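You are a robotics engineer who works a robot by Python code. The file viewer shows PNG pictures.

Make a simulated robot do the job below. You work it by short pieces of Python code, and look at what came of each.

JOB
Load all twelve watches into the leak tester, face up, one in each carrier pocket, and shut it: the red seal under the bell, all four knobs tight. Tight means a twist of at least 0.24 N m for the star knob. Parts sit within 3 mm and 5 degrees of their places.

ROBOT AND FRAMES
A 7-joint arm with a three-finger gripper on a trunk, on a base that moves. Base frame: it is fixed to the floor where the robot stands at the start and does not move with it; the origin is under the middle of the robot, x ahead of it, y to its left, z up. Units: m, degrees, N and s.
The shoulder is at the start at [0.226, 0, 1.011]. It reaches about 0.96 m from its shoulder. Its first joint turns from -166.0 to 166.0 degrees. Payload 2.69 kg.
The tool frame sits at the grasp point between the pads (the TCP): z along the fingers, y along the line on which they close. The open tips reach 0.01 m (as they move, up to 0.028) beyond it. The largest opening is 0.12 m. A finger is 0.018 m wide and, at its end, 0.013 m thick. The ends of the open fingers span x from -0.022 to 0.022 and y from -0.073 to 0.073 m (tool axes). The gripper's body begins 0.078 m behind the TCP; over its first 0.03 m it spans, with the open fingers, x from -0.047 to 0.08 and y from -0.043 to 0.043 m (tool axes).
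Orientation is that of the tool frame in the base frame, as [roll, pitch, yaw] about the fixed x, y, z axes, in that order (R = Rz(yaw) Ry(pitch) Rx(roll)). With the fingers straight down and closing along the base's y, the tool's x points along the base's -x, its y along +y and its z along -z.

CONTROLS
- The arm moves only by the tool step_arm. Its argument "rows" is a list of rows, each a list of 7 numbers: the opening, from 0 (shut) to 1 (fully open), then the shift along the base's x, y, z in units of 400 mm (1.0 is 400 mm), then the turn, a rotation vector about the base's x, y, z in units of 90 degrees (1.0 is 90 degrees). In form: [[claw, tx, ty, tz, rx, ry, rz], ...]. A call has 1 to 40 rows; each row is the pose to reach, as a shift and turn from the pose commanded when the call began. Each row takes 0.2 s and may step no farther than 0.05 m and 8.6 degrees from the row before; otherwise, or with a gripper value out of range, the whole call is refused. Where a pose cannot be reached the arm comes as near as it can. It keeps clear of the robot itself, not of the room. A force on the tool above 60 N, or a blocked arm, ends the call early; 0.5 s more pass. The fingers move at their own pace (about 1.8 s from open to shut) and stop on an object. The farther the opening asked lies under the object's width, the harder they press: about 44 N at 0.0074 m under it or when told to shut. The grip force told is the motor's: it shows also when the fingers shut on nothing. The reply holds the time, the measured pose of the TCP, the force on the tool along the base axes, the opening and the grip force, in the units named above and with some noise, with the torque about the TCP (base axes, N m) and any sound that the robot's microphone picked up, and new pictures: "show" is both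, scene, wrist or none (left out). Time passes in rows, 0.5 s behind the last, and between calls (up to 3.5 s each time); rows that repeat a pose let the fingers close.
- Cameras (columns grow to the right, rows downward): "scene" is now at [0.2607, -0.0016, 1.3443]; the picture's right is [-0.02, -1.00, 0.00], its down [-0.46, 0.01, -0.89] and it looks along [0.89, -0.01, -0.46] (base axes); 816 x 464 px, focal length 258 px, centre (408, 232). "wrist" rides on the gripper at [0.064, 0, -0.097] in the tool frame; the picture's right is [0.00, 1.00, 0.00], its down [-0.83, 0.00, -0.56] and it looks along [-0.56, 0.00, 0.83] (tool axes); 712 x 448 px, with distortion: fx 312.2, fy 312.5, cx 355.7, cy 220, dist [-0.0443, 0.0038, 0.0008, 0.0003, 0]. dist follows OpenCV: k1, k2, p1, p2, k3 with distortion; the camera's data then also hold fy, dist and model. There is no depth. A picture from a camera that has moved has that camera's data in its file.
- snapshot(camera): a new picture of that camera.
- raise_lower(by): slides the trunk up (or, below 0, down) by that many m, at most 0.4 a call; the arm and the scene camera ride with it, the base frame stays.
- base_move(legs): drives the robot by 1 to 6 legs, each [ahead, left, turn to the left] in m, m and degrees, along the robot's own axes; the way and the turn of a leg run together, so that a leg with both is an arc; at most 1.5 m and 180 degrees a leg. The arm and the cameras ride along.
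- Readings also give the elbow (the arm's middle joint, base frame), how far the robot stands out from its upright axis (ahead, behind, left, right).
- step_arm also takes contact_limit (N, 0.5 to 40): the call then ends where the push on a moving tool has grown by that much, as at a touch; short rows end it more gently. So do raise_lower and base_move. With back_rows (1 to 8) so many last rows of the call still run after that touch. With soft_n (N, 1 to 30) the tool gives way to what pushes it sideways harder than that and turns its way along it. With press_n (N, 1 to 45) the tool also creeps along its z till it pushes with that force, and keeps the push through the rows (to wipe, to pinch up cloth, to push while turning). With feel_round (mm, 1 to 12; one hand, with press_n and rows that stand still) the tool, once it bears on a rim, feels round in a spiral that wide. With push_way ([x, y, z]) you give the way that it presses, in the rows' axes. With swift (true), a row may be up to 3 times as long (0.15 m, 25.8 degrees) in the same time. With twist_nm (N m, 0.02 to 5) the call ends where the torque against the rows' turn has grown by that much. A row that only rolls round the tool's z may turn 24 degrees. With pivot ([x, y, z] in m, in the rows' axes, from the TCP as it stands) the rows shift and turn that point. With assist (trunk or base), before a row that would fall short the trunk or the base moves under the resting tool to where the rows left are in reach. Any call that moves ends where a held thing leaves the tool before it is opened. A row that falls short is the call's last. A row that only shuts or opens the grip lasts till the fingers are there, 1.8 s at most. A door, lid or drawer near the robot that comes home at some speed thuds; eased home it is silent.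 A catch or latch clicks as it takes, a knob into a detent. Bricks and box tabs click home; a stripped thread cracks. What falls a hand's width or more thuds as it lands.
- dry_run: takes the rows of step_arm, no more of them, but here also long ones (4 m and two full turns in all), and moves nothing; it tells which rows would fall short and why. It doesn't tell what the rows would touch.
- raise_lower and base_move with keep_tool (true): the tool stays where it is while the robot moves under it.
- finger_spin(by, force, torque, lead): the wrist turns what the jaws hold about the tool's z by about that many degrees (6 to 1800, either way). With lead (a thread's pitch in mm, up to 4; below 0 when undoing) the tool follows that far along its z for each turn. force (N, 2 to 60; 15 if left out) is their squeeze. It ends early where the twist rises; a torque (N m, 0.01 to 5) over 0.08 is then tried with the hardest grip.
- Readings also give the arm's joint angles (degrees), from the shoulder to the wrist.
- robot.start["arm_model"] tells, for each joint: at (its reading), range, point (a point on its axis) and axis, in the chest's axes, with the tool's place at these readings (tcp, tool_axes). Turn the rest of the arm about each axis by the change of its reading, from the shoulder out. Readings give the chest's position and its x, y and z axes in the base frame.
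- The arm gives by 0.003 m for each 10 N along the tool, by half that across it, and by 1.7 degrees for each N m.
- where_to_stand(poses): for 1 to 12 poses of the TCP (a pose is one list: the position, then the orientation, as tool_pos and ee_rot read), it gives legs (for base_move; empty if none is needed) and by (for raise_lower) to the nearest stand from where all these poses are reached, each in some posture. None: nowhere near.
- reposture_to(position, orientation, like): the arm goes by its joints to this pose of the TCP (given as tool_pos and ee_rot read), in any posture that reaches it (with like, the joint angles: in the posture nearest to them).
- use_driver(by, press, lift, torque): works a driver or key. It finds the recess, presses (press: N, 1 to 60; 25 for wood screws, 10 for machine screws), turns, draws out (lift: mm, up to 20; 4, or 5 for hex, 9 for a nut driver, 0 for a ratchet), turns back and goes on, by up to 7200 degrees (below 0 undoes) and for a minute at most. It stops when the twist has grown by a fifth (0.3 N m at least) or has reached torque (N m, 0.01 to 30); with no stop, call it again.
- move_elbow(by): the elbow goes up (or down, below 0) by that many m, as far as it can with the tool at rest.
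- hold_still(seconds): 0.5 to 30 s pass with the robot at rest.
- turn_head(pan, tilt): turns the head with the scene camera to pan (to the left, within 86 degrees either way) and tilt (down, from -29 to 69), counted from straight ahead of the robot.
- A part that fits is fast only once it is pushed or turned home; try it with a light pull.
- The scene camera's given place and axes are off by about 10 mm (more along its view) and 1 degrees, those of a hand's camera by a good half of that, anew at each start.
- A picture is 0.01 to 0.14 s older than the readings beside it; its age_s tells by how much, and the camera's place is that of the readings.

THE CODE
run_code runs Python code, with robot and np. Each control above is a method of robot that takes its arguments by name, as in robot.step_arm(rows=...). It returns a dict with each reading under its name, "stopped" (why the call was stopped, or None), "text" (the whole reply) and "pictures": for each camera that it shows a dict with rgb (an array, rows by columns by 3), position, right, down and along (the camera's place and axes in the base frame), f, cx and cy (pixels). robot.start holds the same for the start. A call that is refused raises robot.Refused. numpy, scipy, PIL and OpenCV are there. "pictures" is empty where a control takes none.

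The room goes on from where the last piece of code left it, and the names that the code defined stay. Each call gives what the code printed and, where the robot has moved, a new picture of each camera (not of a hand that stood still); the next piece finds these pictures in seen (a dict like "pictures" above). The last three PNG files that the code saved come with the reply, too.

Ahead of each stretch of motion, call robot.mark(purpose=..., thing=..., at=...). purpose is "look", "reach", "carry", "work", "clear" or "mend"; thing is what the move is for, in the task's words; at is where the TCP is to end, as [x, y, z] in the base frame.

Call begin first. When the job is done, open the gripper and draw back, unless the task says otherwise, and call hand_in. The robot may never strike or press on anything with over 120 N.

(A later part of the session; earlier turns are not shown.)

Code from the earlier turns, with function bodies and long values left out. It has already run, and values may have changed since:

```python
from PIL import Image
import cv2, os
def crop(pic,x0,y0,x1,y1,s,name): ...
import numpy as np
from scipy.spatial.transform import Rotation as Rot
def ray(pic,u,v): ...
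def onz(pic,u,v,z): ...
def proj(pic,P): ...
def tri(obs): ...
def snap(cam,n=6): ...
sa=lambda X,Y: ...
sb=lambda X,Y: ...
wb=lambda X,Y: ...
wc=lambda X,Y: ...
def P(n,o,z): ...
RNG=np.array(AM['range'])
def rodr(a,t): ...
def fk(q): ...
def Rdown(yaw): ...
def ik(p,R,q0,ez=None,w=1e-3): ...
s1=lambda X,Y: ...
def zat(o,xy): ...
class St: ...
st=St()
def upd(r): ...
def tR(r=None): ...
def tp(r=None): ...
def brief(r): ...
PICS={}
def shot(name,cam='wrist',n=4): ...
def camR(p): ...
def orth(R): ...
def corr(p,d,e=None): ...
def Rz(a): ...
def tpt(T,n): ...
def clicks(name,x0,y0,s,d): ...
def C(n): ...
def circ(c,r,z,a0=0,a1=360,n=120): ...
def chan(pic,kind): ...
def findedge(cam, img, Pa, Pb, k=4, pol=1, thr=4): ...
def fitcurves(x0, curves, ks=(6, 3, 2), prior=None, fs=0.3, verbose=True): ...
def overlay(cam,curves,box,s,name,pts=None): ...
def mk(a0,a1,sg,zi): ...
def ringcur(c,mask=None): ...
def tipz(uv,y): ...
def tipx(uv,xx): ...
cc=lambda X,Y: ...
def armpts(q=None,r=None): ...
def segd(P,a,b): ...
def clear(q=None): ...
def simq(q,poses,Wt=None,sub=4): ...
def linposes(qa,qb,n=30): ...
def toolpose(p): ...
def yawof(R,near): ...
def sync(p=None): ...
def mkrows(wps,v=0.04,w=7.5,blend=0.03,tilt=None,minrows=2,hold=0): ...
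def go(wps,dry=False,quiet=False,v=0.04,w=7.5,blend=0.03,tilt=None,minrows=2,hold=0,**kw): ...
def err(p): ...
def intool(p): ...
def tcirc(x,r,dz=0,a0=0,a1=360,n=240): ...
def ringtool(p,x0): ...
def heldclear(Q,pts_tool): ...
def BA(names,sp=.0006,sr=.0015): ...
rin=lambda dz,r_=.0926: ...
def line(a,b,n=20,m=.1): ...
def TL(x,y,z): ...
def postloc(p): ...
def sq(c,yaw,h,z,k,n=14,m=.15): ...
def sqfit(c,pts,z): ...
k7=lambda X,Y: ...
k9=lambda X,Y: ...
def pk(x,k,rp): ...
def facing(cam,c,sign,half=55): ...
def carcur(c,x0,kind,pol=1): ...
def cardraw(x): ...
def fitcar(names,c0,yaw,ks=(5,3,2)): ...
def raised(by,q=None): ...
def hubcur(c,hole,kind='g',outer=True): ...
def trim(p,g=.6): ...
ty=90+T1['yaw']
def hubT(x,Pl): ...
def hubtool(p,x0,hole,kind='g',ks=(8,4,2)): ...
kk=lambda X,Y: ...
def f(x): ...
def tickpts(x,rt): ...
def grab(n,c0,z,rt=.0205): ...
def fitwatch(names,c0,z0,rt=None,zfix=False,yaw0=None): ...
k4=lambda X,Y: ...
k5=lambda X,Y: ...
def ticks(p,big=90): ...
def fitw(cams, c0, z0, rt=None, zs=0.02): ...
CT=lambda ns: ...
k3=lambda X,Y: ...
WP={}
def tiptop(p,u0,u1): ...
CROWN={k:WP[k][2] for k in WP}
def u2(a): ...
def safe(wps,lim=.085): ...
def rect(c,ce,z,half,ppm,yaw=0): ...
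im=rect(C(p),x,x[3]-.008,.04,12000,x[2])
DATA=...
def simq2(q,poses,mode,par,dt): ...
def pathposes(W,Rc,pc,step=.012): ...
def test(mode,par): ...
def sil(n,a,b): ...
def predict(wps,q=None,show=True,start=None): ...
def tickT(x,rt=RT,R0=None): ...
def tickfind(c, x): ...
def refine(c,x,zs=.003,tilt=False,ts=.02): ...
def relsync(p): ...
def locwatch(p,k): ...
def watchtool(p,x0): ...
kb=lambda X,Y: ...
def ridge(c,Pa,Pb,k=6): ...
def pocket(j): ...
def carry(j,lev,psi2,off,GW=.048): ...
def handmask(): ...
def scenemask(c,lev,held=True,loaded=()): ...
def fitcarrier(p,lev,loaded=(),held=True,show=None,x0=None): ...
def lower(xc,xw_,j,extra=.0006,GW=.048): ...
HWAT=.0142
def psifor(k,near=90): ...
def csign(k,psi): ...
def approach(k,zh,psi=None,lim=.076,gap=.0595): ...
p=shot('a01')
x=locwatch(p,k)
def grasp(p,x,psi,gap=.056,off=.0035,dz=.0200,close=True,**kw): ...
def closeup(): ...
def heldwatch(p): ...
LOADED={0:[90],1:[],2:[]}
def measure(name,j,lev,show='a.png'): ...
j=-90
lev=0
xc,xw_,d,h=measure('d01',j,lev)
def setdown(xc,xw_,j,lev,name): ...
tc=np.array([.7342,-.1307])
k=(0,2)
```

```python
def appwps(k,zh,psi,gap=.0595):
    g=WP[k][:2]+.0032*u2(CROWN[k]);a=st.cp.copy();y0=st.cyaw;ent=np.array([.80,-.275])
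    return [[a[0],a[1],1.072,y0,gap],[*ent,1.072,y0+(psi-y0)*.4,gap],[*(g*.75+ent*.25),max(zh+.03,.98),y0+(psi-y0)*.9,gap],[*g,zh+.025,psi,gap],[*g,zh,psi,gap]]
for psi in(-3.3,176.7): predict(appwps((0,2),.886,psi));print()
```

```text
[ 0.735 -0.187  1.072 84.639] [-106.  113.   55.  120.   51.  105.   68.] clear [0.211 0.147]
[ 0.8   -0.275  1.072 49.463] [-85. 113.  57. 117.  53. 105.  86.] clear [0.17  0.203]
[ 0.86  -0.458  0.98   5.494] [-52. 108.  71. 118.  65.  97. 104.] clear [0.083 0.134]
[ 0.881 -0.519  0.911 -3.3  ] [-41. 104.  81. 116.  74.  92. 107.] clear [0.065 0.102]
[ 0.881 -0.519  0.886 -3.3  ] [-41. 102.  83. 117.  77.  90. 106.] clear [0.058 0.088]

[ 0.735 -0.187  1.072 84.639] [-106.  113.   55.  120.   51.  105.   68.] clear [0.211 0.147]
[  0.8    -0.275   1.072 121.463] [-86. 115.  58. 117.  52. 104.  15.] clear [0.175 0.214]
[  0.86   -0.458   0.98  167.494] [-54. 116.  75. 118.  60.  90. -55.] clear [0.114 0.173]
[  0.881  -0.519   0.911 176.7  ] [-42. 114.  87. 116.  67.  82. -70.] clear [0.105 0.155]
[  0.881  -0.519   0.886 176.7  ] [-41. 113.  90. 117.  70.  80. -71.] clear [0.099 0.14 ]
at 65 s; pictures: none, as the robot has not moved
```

```python
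k=(0,2);r=approach(k,.9,psi=176.7)
p=shot('a02');err(p);x=locwatch(p,k)
im=rect(C(p),x,.859,.06,8000,x[2])
for r_ in(.030,.043,.046): cv2.line(im,(480+int(r_*8000),480-176),(480+int(r_*8000),480+176),(0,255,0),1)
Image.fromarray(im).save('a.png')
```

```text
predicted clearance 0.102 end q [-41. 114.  88. 116.  68.  81. -70.]
t 69.2 pos [0.8794, -0.5183, 0.8998] rot [-179.6, 0.1, -3.4] yaw 176.6 F [0.1, -0.3, -0.2] T [0.02, -0.01, 0.01] gap 0.0599 gf 0.1 
  q [-40.7, 107.2, 84.9, 116.0, 72.3, 87.4, -72.5] elbow [0.7604, -0.1795, 1.1435] stopped None
  extra {"joints allow a turn about the tool's z of": [240.0, -100.0]}
clear [0.079 0.119]
cam-derived minus commanded: mm [ 0.   0.7 -0.2] deg [ 0.41  0.23 -0.09]
watch (0, 2) [  0.8798  -0.5159 -93.3174   0.8659] 12 0.05
at 69 s; pictures: scene, wrist, a.png
```

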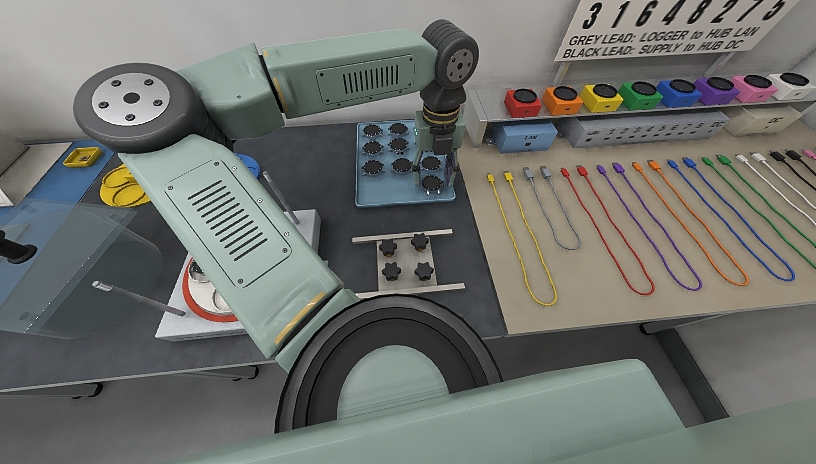

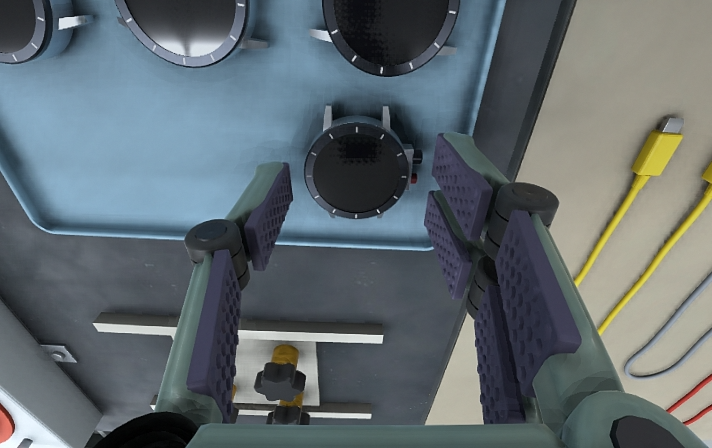

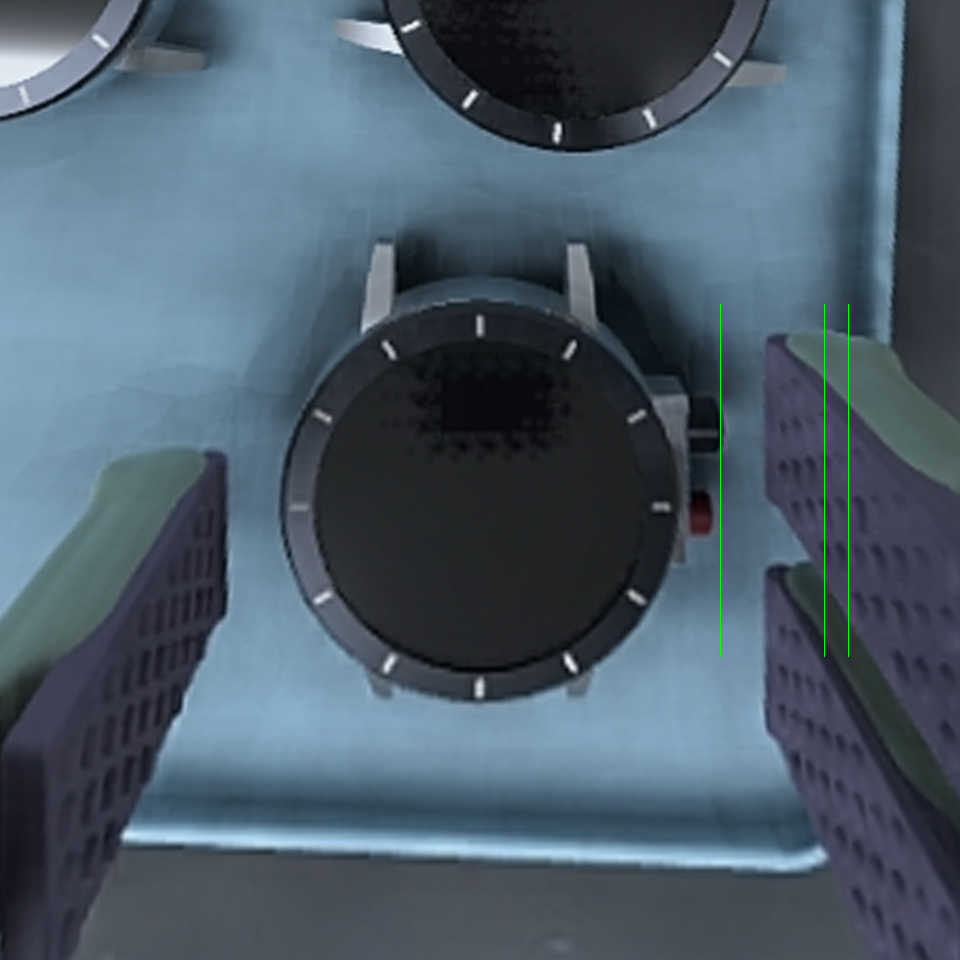

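```python
off=grasp(p,x,x[2]+270-1.5,gap=.058,off=.0032,dz=.0197)
print(clear())
j=180;lev=0
r=carry(j,lev,ty+90,st.off)
xc,xw_,d,h=measure('d02',j,lev)
```

```text
t 70.4 pos [0.8781, -0.5182, 0.8858] rot [179.8, -0.2, -4.8] yaw 175.2 F [-0.8, 0.0, -0.3] T [0.01, -0.03, -0.02] gap 0.0574 gf 0.0 
  q [-40.9, 106.1, 86.1, 117.3, 74.2, 85.8, -72.0] elbow [0.7602, -0.176, 1.1396] stopped None
  extra {"joints allow a turn about the tool's z of": [240.0, -100.0]}
in tool [ 0.2 -3.8 20.1] 11 0.05
gap 0.0536 grip 24.7
held [ 0.4 -3.4 20. ] yaw off 1.4 11 0.03
[0.075 0.111]
predicted clearance 0.077 end q [-121.  104.   69.  134.   66.   95.  -11.]
Traceback (most recent call last):
  File "code74", line 5, in <module>
    r=carry(j,lev,ty+90,st.off)
  File "code63", line 10, in carry
    safe(wps,.078)
    ~~~~^^^^^^^^^^
  File "code55", line 6, in safe
    print('predicted clearance',m,'end q',q.round(0));assert m>lim,'arm too near the rods'
                                                             ^^^^^
AssertionError: arm too near the rods
at 71 s; pictures: scene, wrist
```

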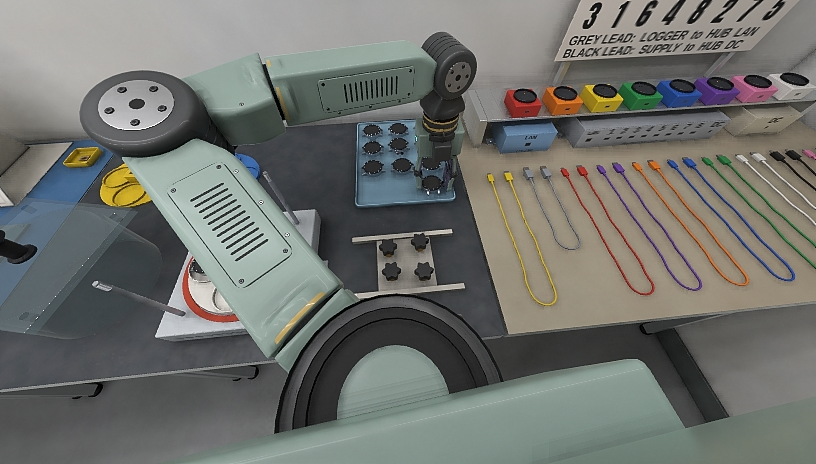

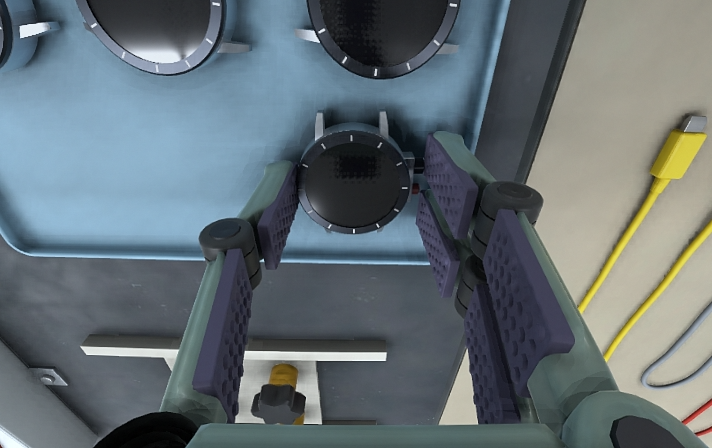

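```python
def safe(wps,lim=.085):
    res=predict(wps,show=False);m=np.min([c for _,c in res]);q=res[-1][0]
    print('predicted clearance',m,'end q',q.round(0));assert m>min(lim,clear().min()-.001),'arm too near the rods'
r=carry(j,lev,ty+90,st.off)
xc,xw_,d,h=measure('d02',j,lev)
```

```text
predicted clearance 0.077 end q [-121.  104.   69.  134.   66.   95.  -11.]
t 75.6 pos [0.6751, -0.1291, 0.9405] rot [179.7, -0.2, -5.3] yaw 174.7 F [0.4, 0.5, 0.3] T [-0.01, 0.0, 0.0] gap 0.0536 gf 24.7 
  q [-119.1, 96.2, 66.8, 134.2, 68.9, 101.7, -13.6] elbow [0.3315, -0.0453, 1.0894] stopped None
  extra {"joints allow a turn about the tool's z of": [190.0, -10.0]}
n [0, 0, 0, 0, 26, 16, 5, 0, 16, 0, 0, 8, 0, 5, 13, 8] med res 0.21
held [ 0.5 -3.4 19.9] yaw 86.0 tilt [-0.1  0.3] 11 0.05
d02 carrier [ 0.7324 -0.1311 -4.9636  0.8981] offset mm [ 1.5 -0.9] height mm 8.8
at 76 s; pictures: scene, wrist, a.png
```

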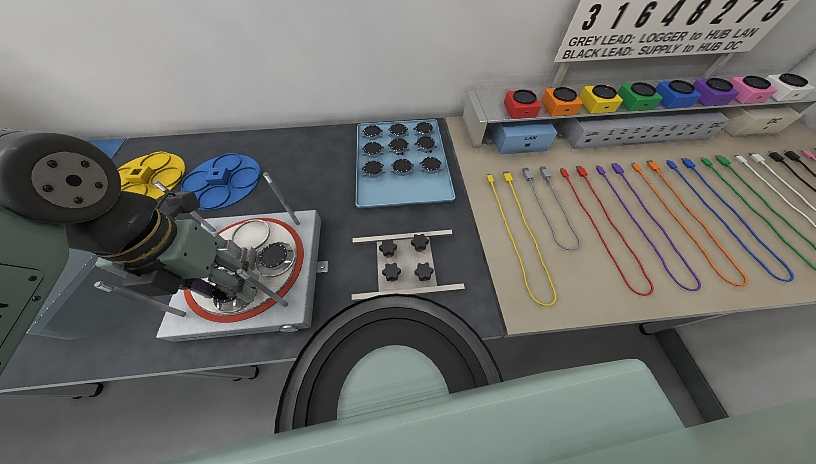

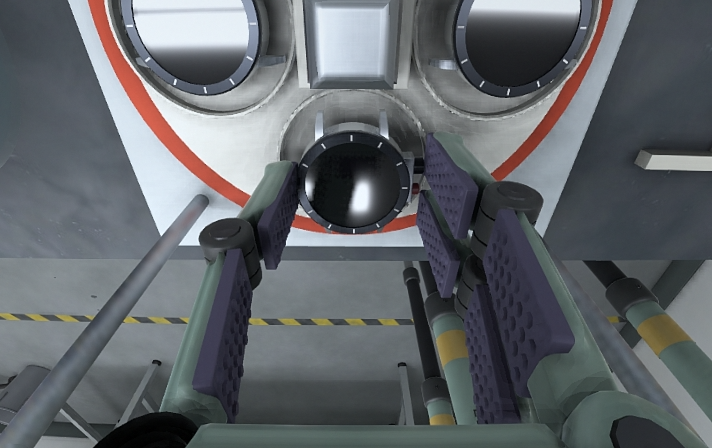

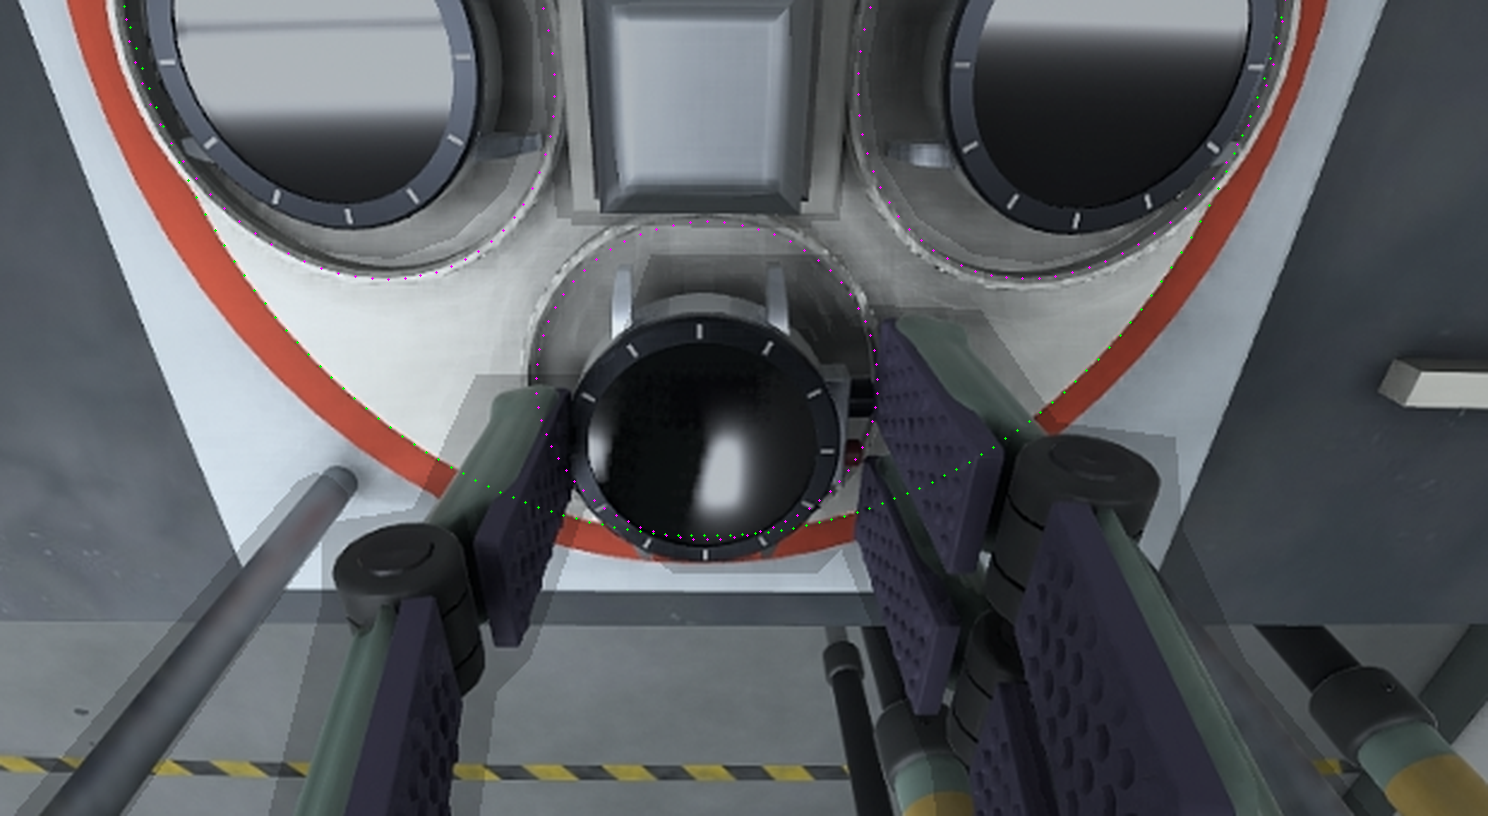

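```python
def lower(xc,xw_,j,extra=.0006,GW=.048):
    d=pk(xc,round(j/90),.056)-xw_[:2];h=xw_[3]-HWAT-xc[3]+extra;a=st.cp+[d[0],d[1],0]
    assert np.linalg.norm(d)<.005 and 0<h<.015
    return go([[a[0],a[1],a[2]-.0015,st.cyaw,GW],[a[0],a[1],a[2]-h,st.cyaw,GW]],v=.003,blend=.0007,hold=2)
setdown(xc,xw_,j,lev,'02')
```

```text
t 77.1 pos [0.6771, -0.1296, 0.9323] rot [179.7, -0.2, -5.3] yaw 174.7 F [-0.1, -0.1, 0.2] T [0.02, 0.05, -0.03] gap 0.0536 gf 25.3 
  q [-119.3, 97.6, 68.2, 134.4, 68.8, 99.7, -13.4] elbow [0.331, -0.0445, 1.0947] stopped None
  extra {'mean force': [0.03, -0.28, -0.4], "joints allow a turn about the tool's z of": [190.0, 0.0]}
n [0, 0, 0, 0, 22, 24, 0, 0, 2, 13, 4, 0, 0, 27, 3, 0] med res 0.23
held [ 0.4 -3.4 20. ] yaw 86.2 tilt [-0.1  0.3] 11 0.05
e02 carrier [ 0.7339 -0.1308 -5.3425  0.8991] offset mm [-0.3  0.6] height mm -1.5
n [0, 0, 0, 0, 26, 15, 0, 0, 15, 12, 5, 0, 0, 11, 3, 0] med res 0.19
held [ 0.3 -3.4 20.4] yaw 86.0 tilt [ 0.2 -0. ] 12 0.05
f02 carrier [ 0.7335 -0.1307 -4.7438  0.8971] offset mm [-0.7  0.1] height mm 0.1
seated {0: [90, -90, 180], 1: [], 2: []}
at 78 s; pictures: scene, wrist, a.png
```

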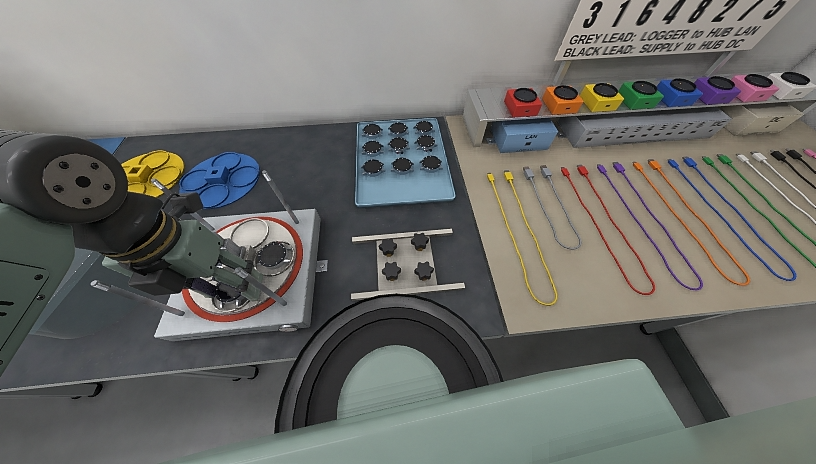

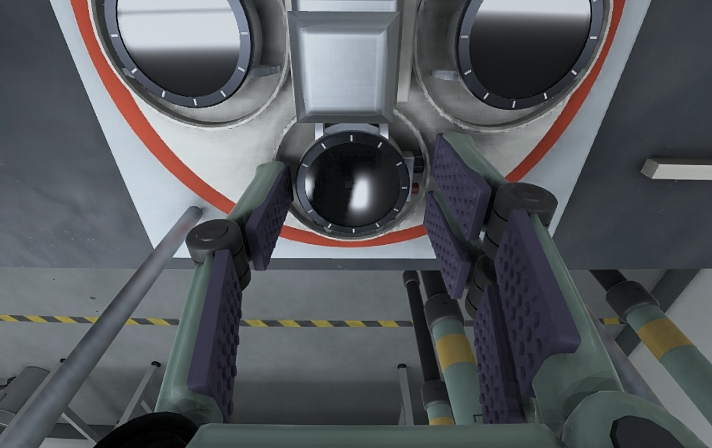

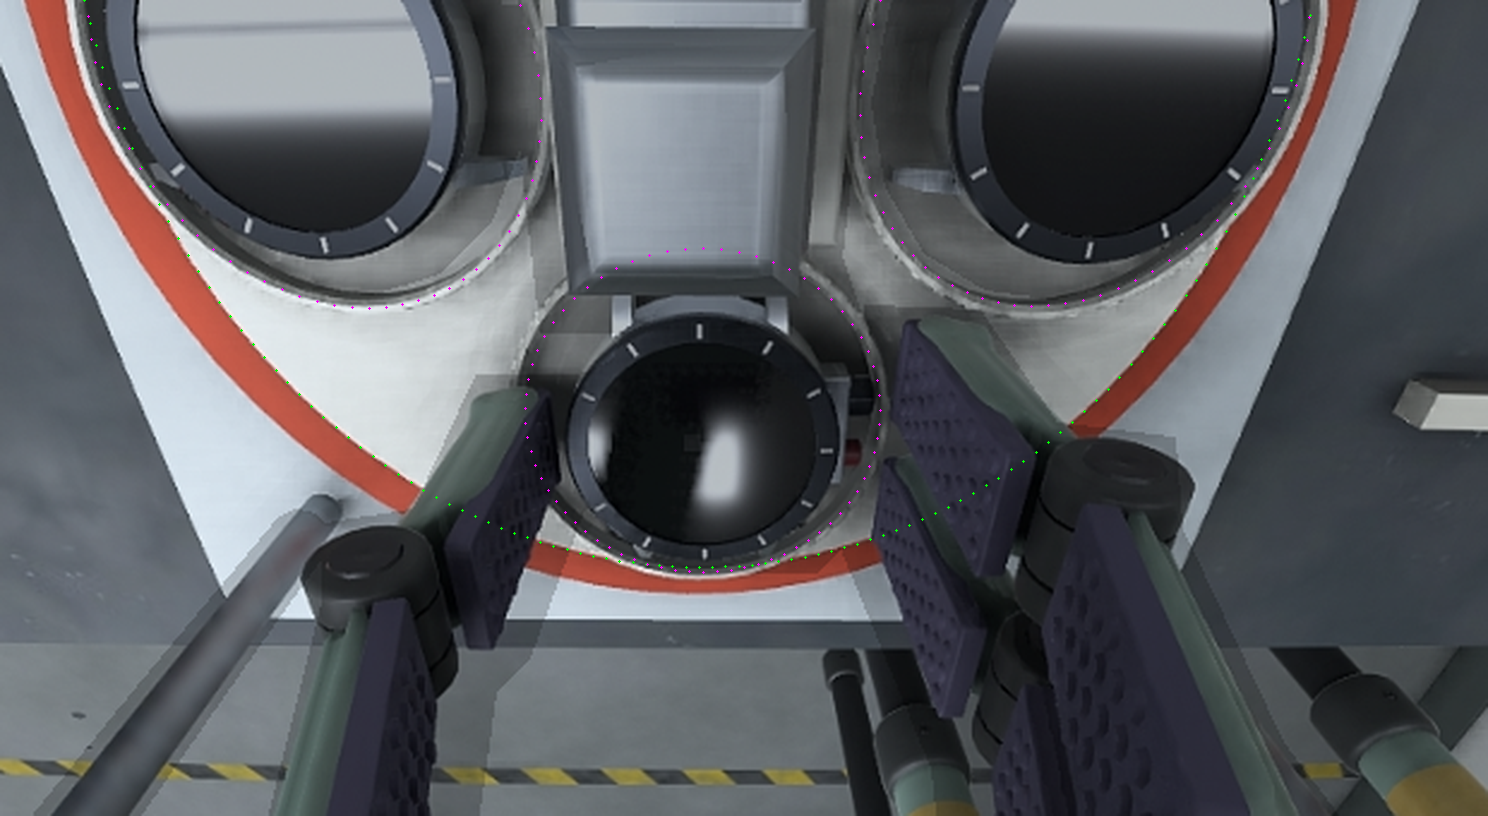

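```python
E=[.80,-.275]
DATA+=[([-110.8,102.5,75.7,120.1,72.1,95.6,83.4],[[.743,-.075,.932,84.6],[.743,-.075,1.072,84.6],[*E,1.072,86.4],[.863,-.407,.98,88.7],[.885,-.451,.925,89.2],[.885,-.451,.9,89.2]],[-51.0,108.6,85.2,118.4,71.4,85.8,23.1],3.5),
([-106.9,102.7,70.0,134.3,66.9,94.6,64.0],[[.733,-.187,.932,84.6],[.733,-.187,1.072,84.6],[*E,1.072,121.5],[.86,-.458,.98,167.5],[.881,-.519,.925,176.7],[.881,-.519,.9,176.7]],[-40.7,107.2,84.9,116.0,72.3,87.4,-72.5],3.7),
([-60.9,104.4,84.4,119.4,74.9,87.8,30.2],[[.892,-.379,.886,90.4],[.892,-.379,.926,90.4],[.841,-.322,1.045,87.8],[*E,1.078,86.3],[.742,-.075,1.078,84.6],[.742,-.075,.939,84.6]],[-111.0,103.0,74.8,119.8,71.4,96.1,83.6],3.4),
([-51.6,107.7,86.2,119.6,72.7,84.4,22.8],[[.884,-.45,.886,89.2],[.884,-.45,.926,89.2],[.838,-.354,1.045,87],[*E,1.078,86],[.731,-.186,1.078,84.6],[.731,-.186,.941,84.6]],[-107.6,103.0,68.6,134.1,65.7,95.3,64.6],3.2),
([-40.9,106.1,86.1,117.3,74.2,85.8,-72.0],[[.878,-.518,.886,175],[.878,-.518,.926,175],[.835,-.384,1.045,175],[*E,1.078,175],[.677,-.129,1.078,174.6],[.677,-.129,.94,174.6]],[-119.1,96.2,66.8,134.2,68.9,101.7,-13.6],3.6)]
def simq2(q,poses,mode,par,dt):
    q=np.array(q,float);out=[]
    for (p,R) in poses:
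        for it in range(2):
            a,b,pts,ax=fk(q);e=np.r_[p-a,Rot.from_matrix(R@b.T).as_rotvec()];J=np.r_[np.cross(ax,a-pts).T,ax.T]
            w=np.ones(7);w[6]=par[2];Wi=np.diag(1/w);dq=Wi@J.T@np.linalg.solve(J@Wi@J.T,e);lo=q-RNG[:,0];hi=RNG[:,1]-q
            d=np.where(dq>0,hi,lo);w=w*(1+(par[0]/np.maximum(d,.5))**par[1]);Wi=np.diag(1/w);dq=Wi@J.T@np.linalg.solve(J@Wi@J.T,e)
            q=np.clip(q+np.degrees(dq),RNG[:,0],RNG[:,1])
        out.append(q.copy())
    return np.array(out)
for par in [(55,2,1),(55,2,.05),(30,2,.05),(20,3,.05),(30,3,.05),(25,4,.05),(100,2,.05),(100,1.5,.05)]: print(par,test('wln',par))
```

```text
(55, 2, 1) [-0.1  2.3 -0.2  1.3 -0.1  2.5  0.9  2.5  6.4  1.8  2.6  7.8]
(55, 2, 0.05) [-2.9  3.4 -0.6  1.3 -0.5  2.7 -0.6 -0.3  1.6  2.8  3.3  8. ]
(30, 2, 0.05) [-2.8  2.5 -0.4  1.1  0.1  2.3  0.9  1.2  3.2  1.1  1.2  5.5]
(20, 3, 0.05) [-2.7  2.2 -0.3  1.   0.3  2.3  1.5  1.6  3.6  1.   0.6  5.5]
(30, 3, 0.05) [-2.7  3.  -0.3  1.4 -0.   2.8  0.4  0.8  2.5  3.1  2.9  8.3]
(25, 4, 0.05) [-2.7  3.  -0.2  1.5 -0.1  2.9  0.6  0.9  2.4  3.4  3.   8.7]
(100, 2, 0.05) [-3.4  3.8 -1.2  1.4 -1.3  2.7 -2.2 -2.3  0.   3.2  4.3  9.1]
(100, 1.5, 0.05) [-3.1  3.3 -0.8  1.2 -0.7  2.3 -1.4 -1.1  1.   2.   2.8  6.7]
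at 78 s; pictures: none, as the robot has not moved
```

```python
def predict(wps,q=None,show=True,start=None):
    Rc=np.array(st.r['chest axes']).T;pc=np.array(st.r['chest position'])
    q=np.array(st.r['joint angles'] if q is None else q,float);cur=np.r_[st.cp,st.cyaw] if start is None else np.array(start[:4]);res=[]
    for w in wps:
        Q=simq2(q,pathposes([cur,w],Rc,pc),'wln',(80,2,.05),0);q=Q[-1];cl=np.min([clear(x) for x in Q],0);cur=np.array(w[:4],float);res.append((q,cl))
        if show: print(cur.round(3),q.round(0),'clear',cl)
    return res
def appwps(k,zh,psi,gap=.0595):
    g=WP[k][:2]+.0032*u2(CROWN[k]);a=st.cp.copy();y0=st.cyaw;ent=np.array([.80,-.275])
    return [[a[0],a[1],1.072,y0,gap],[*ent,1.072,y0+(psi-y0)*.5,gap],[*(g*.75+ent*.25),max(zh+.045,.98),y0+(psi-y0)*.9,gap],[*g,zh+.02,psi,gap],[*g,zh,psi,gap]]
def approach(k,zh,psi=None,lim=.074,gap=.0595):
    psi=psifor(k) if psi is None else psi;wps=appwps(k,zh,psi,gap)
    robot.mark(purpose='reach',thing='watch',at=[*wps[-1][:2],.886])
    safe(wps,lim);r=go(wps,blend=.025);print('clear',clear());return r
k=(1,0)
for zh in(.95,.98): predict(appwps(k,zh,psifor(k)));print()
```

```text
[  0.679  -0.13    1.072 174.639] [-119.  112.   54.  120.   52.  106.   -9.] clear [0.229 0.162]
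[  0.8    -0.275   1.072 133.229] [-84. 113.  57. 117.  53. 106.   2.] clear [0.167 0.198]
[  0.923  -0.358   0.995 100.101] [-60. 111.  75. 106.  66.  98.  29.] clear [0.104 0.138]
[ 0.964 -0.386  0.97  91.819] [-52. 109.  80. 100.  70.  96.  37.] clear [0.084 0.136]
[ 0.964 -0.386  0.95  91.819] [-52. 107.  81. 101.  72.  95.  36.] clear [0.078 0.129]

[  0.679  -0.13    1.072 174.639] [-119.  112.   54.  120.   52.  106.   -9.] clear [0.229 0.162]
[  0.8    -0.275   1.072 133.229] [-84. 113.  57. 117.  53. 106.   2.] clear [0.167 0.198]
[  0.923  -0.358   1.025 100.101] [-60. 112.  72. 103.  64. 101.  30.] clear [0.108 0.15 ]
[ 0.964 -0.386  1.    91.819] [-52. 111.  77.  97.  68.  99.  38.] clear [0.091 0.149]
[ 0.964 -0.386  0.98  91.819] [-52. 109.  79.  99.  69.  98.  37.] clear [0.085 0.142]
at 78 s; pictures: none, as the robot has not moved
```

```python
psi=psifor(k);g=WP[k][:2]+.0032*u2(CROWN[k]);a=st.cp.copy();y0=st.cyaw
robot.mark(purpose='reach',thing='watch',at=[*g,.886])
r=go([[a[0],a[1],1.072,y0,.0595],[.80,-.275,1.072,(y0+psi)/2,.0595],[.915,-.362,.985,psi,.0595]],blend=.025);print(clear())
r=upd(robot.move_elbow(by=.06));brief(r);print(clear())
predict([[*g,.93,psi],[*g,.886,psi]])
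```

```text
t 81.6 pos [0.9132, -0.3623, 0.9855] rot [-179.9, -0.1, -87.9] yaw 92.1 F [-0.8, -0.7, -0.2] T [-0.01, 0.01, 0.0] gap 0.0591 gf 0.0 
  q [-59.2, 105.3, 72.2, 109.0, 69.3, 101.0, 33.3] elbow [0.6815, -0.0935, 1.14] stopped None
  extra {"joints allow a turn about the tool's z of": [140.0, -210.0]}
[0.087 0.107]
t 82.6 pos [0.9132, -0.362, 0.9853] rot [-180.0, 0.0, -88.0] yaw 92.0 F [0.0, 0.3, -0.7] T [0.04, -0.01, 0.02] gap 0.0596 gf 0.0 
  q [-62.2, 116.2, 79.3, 109.1, 61.8, 90.7, 38.0] elbow [0.6571, -0.107, 1.1991] stopped None
[0.127 0.175]
[ 0.964 -0.386  0.93  91.819] [-53. 111.  87. 103.  69.  88.  38.] clear [0.095 0.136]
[ 0.964 -0.386  0.886 91.819] [-52. 107.  90. 105.  73.  85.  36.] clear [0.082 0.105]
at 83 s; pictures: scene, wrist
```

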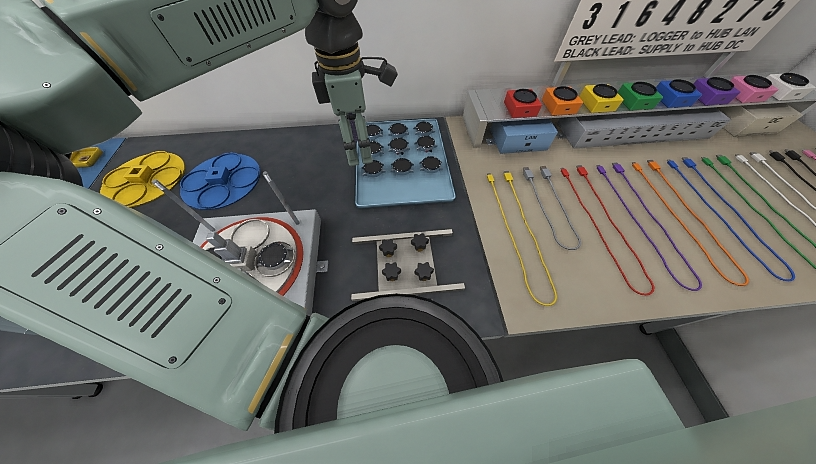

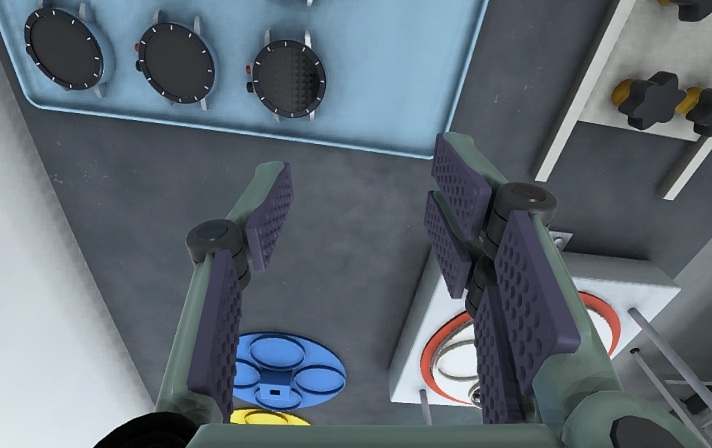

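```python
r=go([[*g,.925,psi,.0585],[*g,.9,psi,.0585]],v=.035,blend=.02);print(clear())
p=shot('a10');x=locwatch(p,k)
off=grasp(p,x,x[2]+90,gap=.0585,off=.0034,dz=.0197);print(clear())
j=0
r=carry(j,lev,ty+90,st.off)
xc,xw_,d,h=measure('d10',j,lev)
```

```text
t 84.0 pos [0.9626, -0.3863, 0.9016] rot [-180.0, 0.0, -87.9] yaw 92.1 F [0.3, 0.1, 0.0] T [-0.01, 0.03, -0.01] gap 0.0596 gf 0.0 
  q [-52.5, 105.0, 86.5, 104.4, 74.5, 89.5, 35.3] elbow [0.7214, -0.1204, 1.1324] stopped None
  extra {"joints allow a turn about the tool's z of": [130.0, -210.0]}
[0.074 0.103]
watch (1, 0) [ 0.9583 -0.3859  1.7666  0.8676] 11 0.08
t 85.3 pos [0.9623, -0.3874, 0.8863] rot [-179.9, 0.0, -88.3] yaw 91.7 F [0.5, 0.3, 1.0] T [0.03, 0.0, 0.0] gap 0.0592 gf 0.1 
  q [-52.6, 104.0, 87.8, 105.1, 75.9, 88.3, 35.5] elbow [0.7221, -0.1194, 1.1211] stopped None
  extra {"joints allow a turn about the tool's z of": [130.0, -210.0]}
in tool [-0.5  3.3 19.4] 12 0.1
gap 0.0522 grip 20.4
held [-0.3  3.6 19.4] yaw off 0.0 11 0.06
[0.07  0.093]
predicted clearance 0.073 end q [-101.  107.   77.  120.   69.   93.  -16.]
t 90.6 pos [0.7903, -0.1322, 0.9371] rot [-180.0, 0.1, -5.5] yaw 174.5 F [0.6, -0.1, -0.3] T [-0.02, -0.01, -0.06] gap 0.0522 gf 21.4 
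  q [-100.2, 102.4, 74.6, 120.3, 71.5, 96.7, -17.7] elbow [0.4488, -0.0249, 1.1195] stopped None
  extra {"joints allow a turn about the tool's z of": [190.0, -70.0]}
n [40, 0, 0, 29, 23, 11, 0, 9, 18, 17, 1, 11, 27, 10, 0, 3] med res 0.21
held [-0.4  3.6 19.5] yaw 84.6 tilt [-0.2  0. ] 12 0.04
d10 carrier [ 0.7342 -0.1306 -5.5054  0.8978] offset mm [ 0.4 -0.5] height mm 5.7
at 91 s; pictures: scene, wrist, a.png
```

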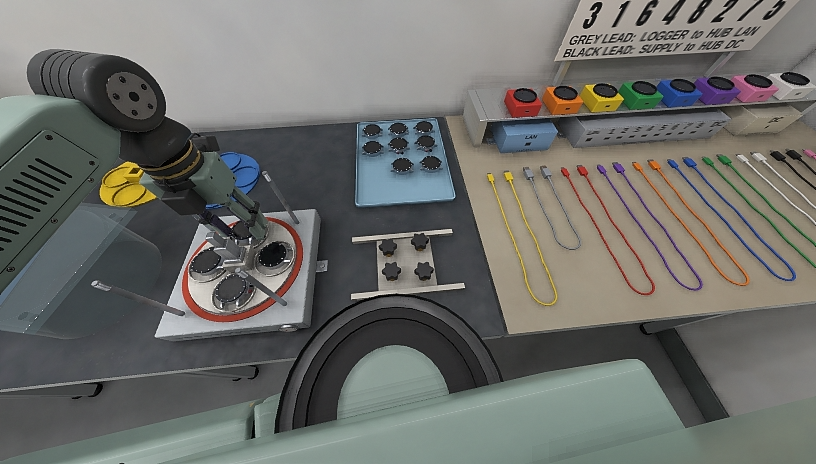

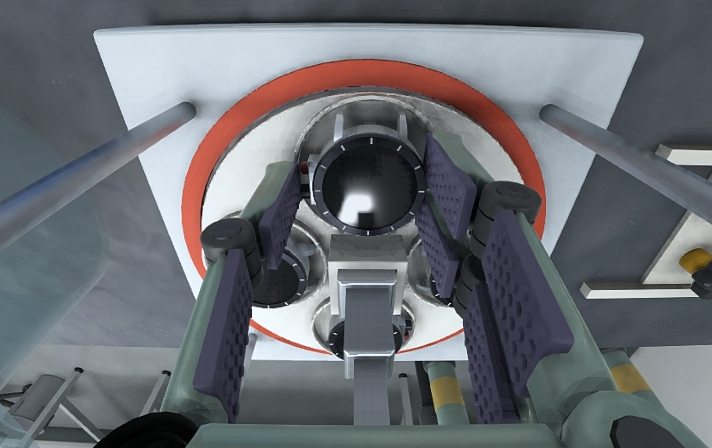

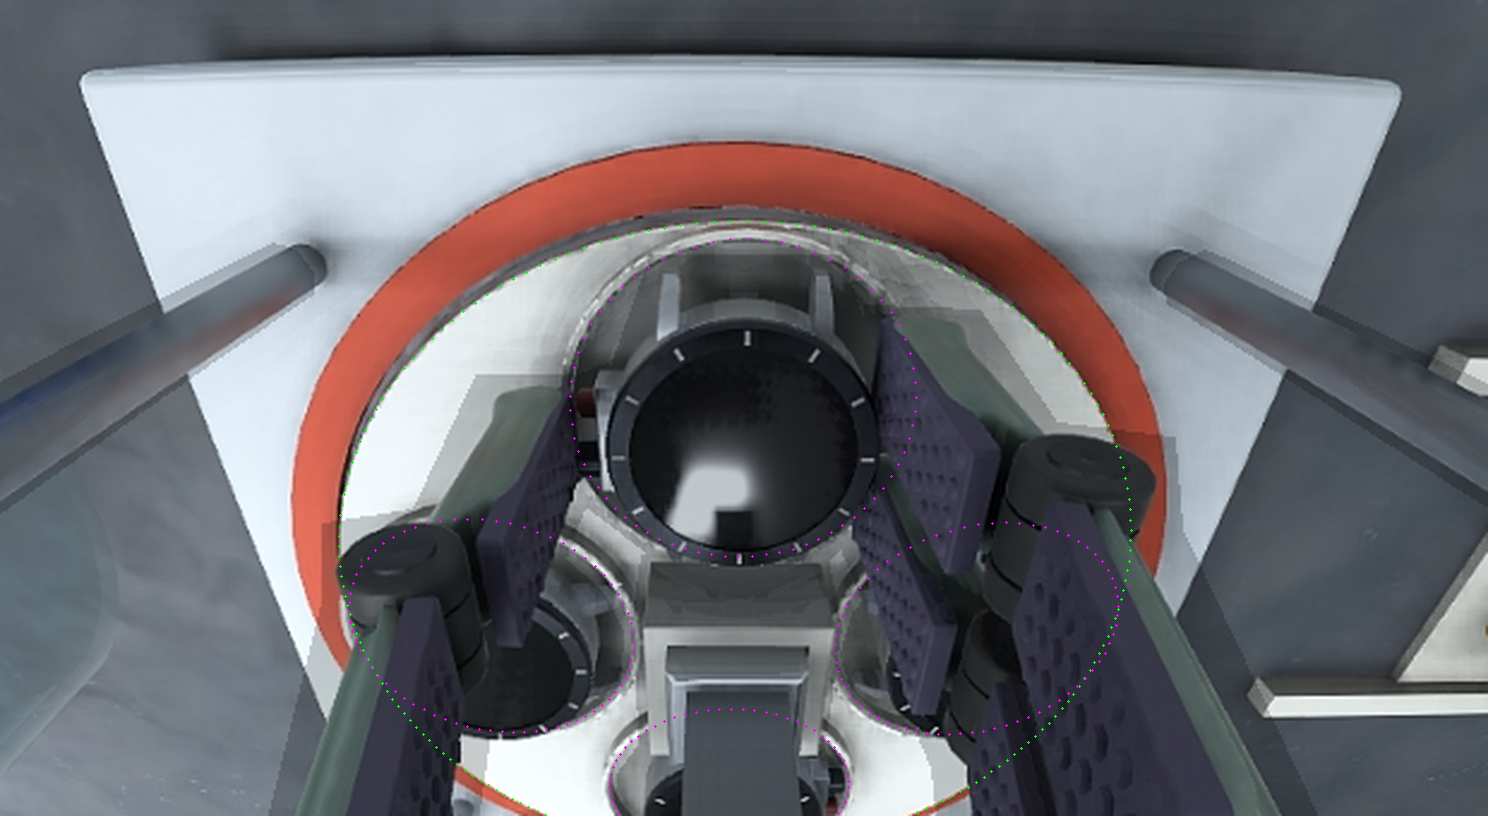

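```python
setdown(xc,xw_,j,lev,'10')
print(st.r['robot x, y, heading'],st.r['chest position'],st.r['stands out'])
def pose(x,y,z,psi): return [x,y,z,180,0,(psi+180+180)%360-180]
print(robot.where_to_stand(poses=[pose(1.048,.172,.888,79),pose(1.048,.172,.95,79),pose(*tc,.96,84.6),pose(*tc,1.085,84.6)]))
```

```text
t 91.8 pos [0.7912, -0.1329, 0.931] rot [179.9, 0.2, -5.5] yaw 174.5 F [-1.7, -0.7, 0.0] T [-0.05, 0.01, -0.03] gap 0.0522 gf 20.6 
  q [-100.0, 102.0, 75.3, 120.5, 72.0, 96.3, -17.8] elbow [0.4493, -0.0212, 1.1158] stopped None
  extra {'mean force': [-1.74, 0.11, 1.17], "joints allow a turn about the tool's z of": [190.0, -70.0]}
n [38, 6, 0, 23, 22, 10, 0, 8, 18, 18, 2, 11, 25, 11, 0, 3] med res 0.23
held [-0.4  3.6 19.6] yaw 84.6 tilt [-0.2  0.2] 12 0.05
e10 carrier [ 0.734  -0.1311 -5.3863  0.8982] offset mm [-0.2  0.2] height mm 0.0
n [37, 2, 0, 22, 22, 10, 0, 8, 18, 17, 0, 11, 25, 12, 1, 3] med res 0.19
held [-0.8  3.5 20.3] yaw 84.6 tilt [ 0. -0.] 12 0.05
f10 carrier [ 0.734  -0.1311 -5.5691  0.8982] offset mm [-0.  -0.1] height mm -0.8
seated {0: [90, -90, 180, 0], 1: [], 2: []}
[0.2461, -0.3705, -0.6] [0.3765, -0.3721, 1.0335] [0.627, 0.306, 0.422, 0.306]
{'stopped': None, 'text': 'legs: [[0.075, 0.375, 0.0]]\nby: 0.0', 'legs': [[0.075, 0.375, 0.0]], 'by': 0.0, 'pictures': {}}
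at 92 s; pictures: scene, wrist, a.png
```

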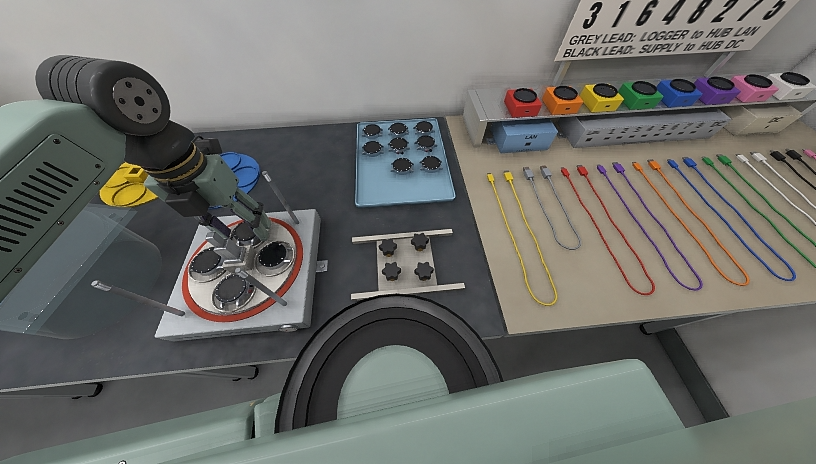

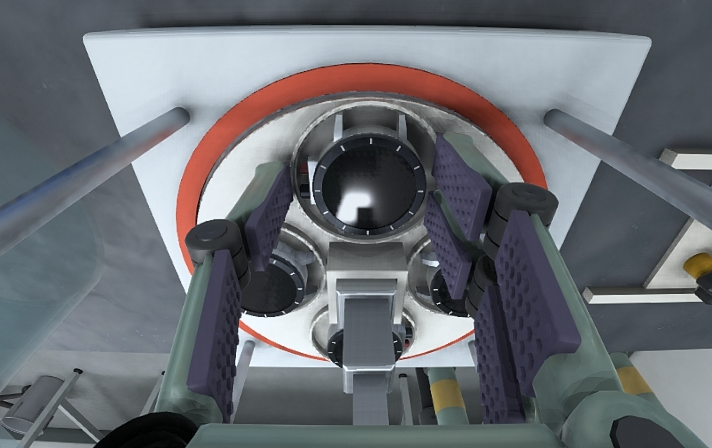

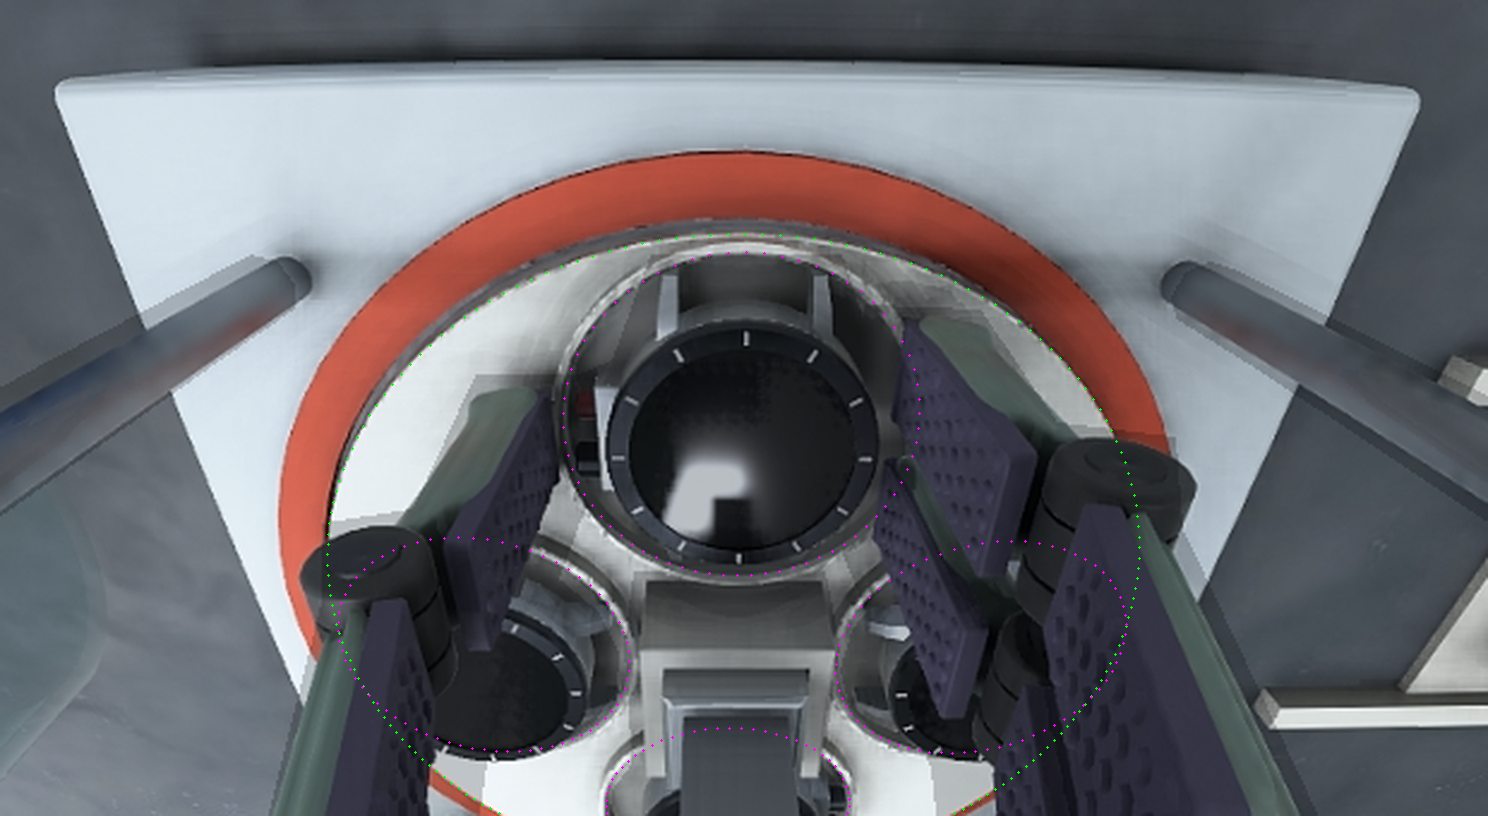

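```python
b2=lambda X,Y:(C('w2'),X/4-.5,200+Y/4-.5)
crop(PICS['w7'],280,250,460,430,6,'a.png');crop(PICS['w15'],230,290,470,430,5,'b.png')
print('knob top',tri([b2(706,698),(C('w7'),396,415)]))
print('hole FR',tri([b2(1096,387),(C('w1'),1020/3.2-.5,190+478/3.2-.5),(C('w0'),230+258/3-.5,200+505/3-.5)]))
```

```text
knob top (array([0.7662, 0.1563, 1.0155]), [0.0008, 0.0008])
hole FR (array([0.6638, 0.1012, 0.9687]), [0.0001, 0.0005, 0.0006])
at 92 s; pictures: a.png, b.png
```

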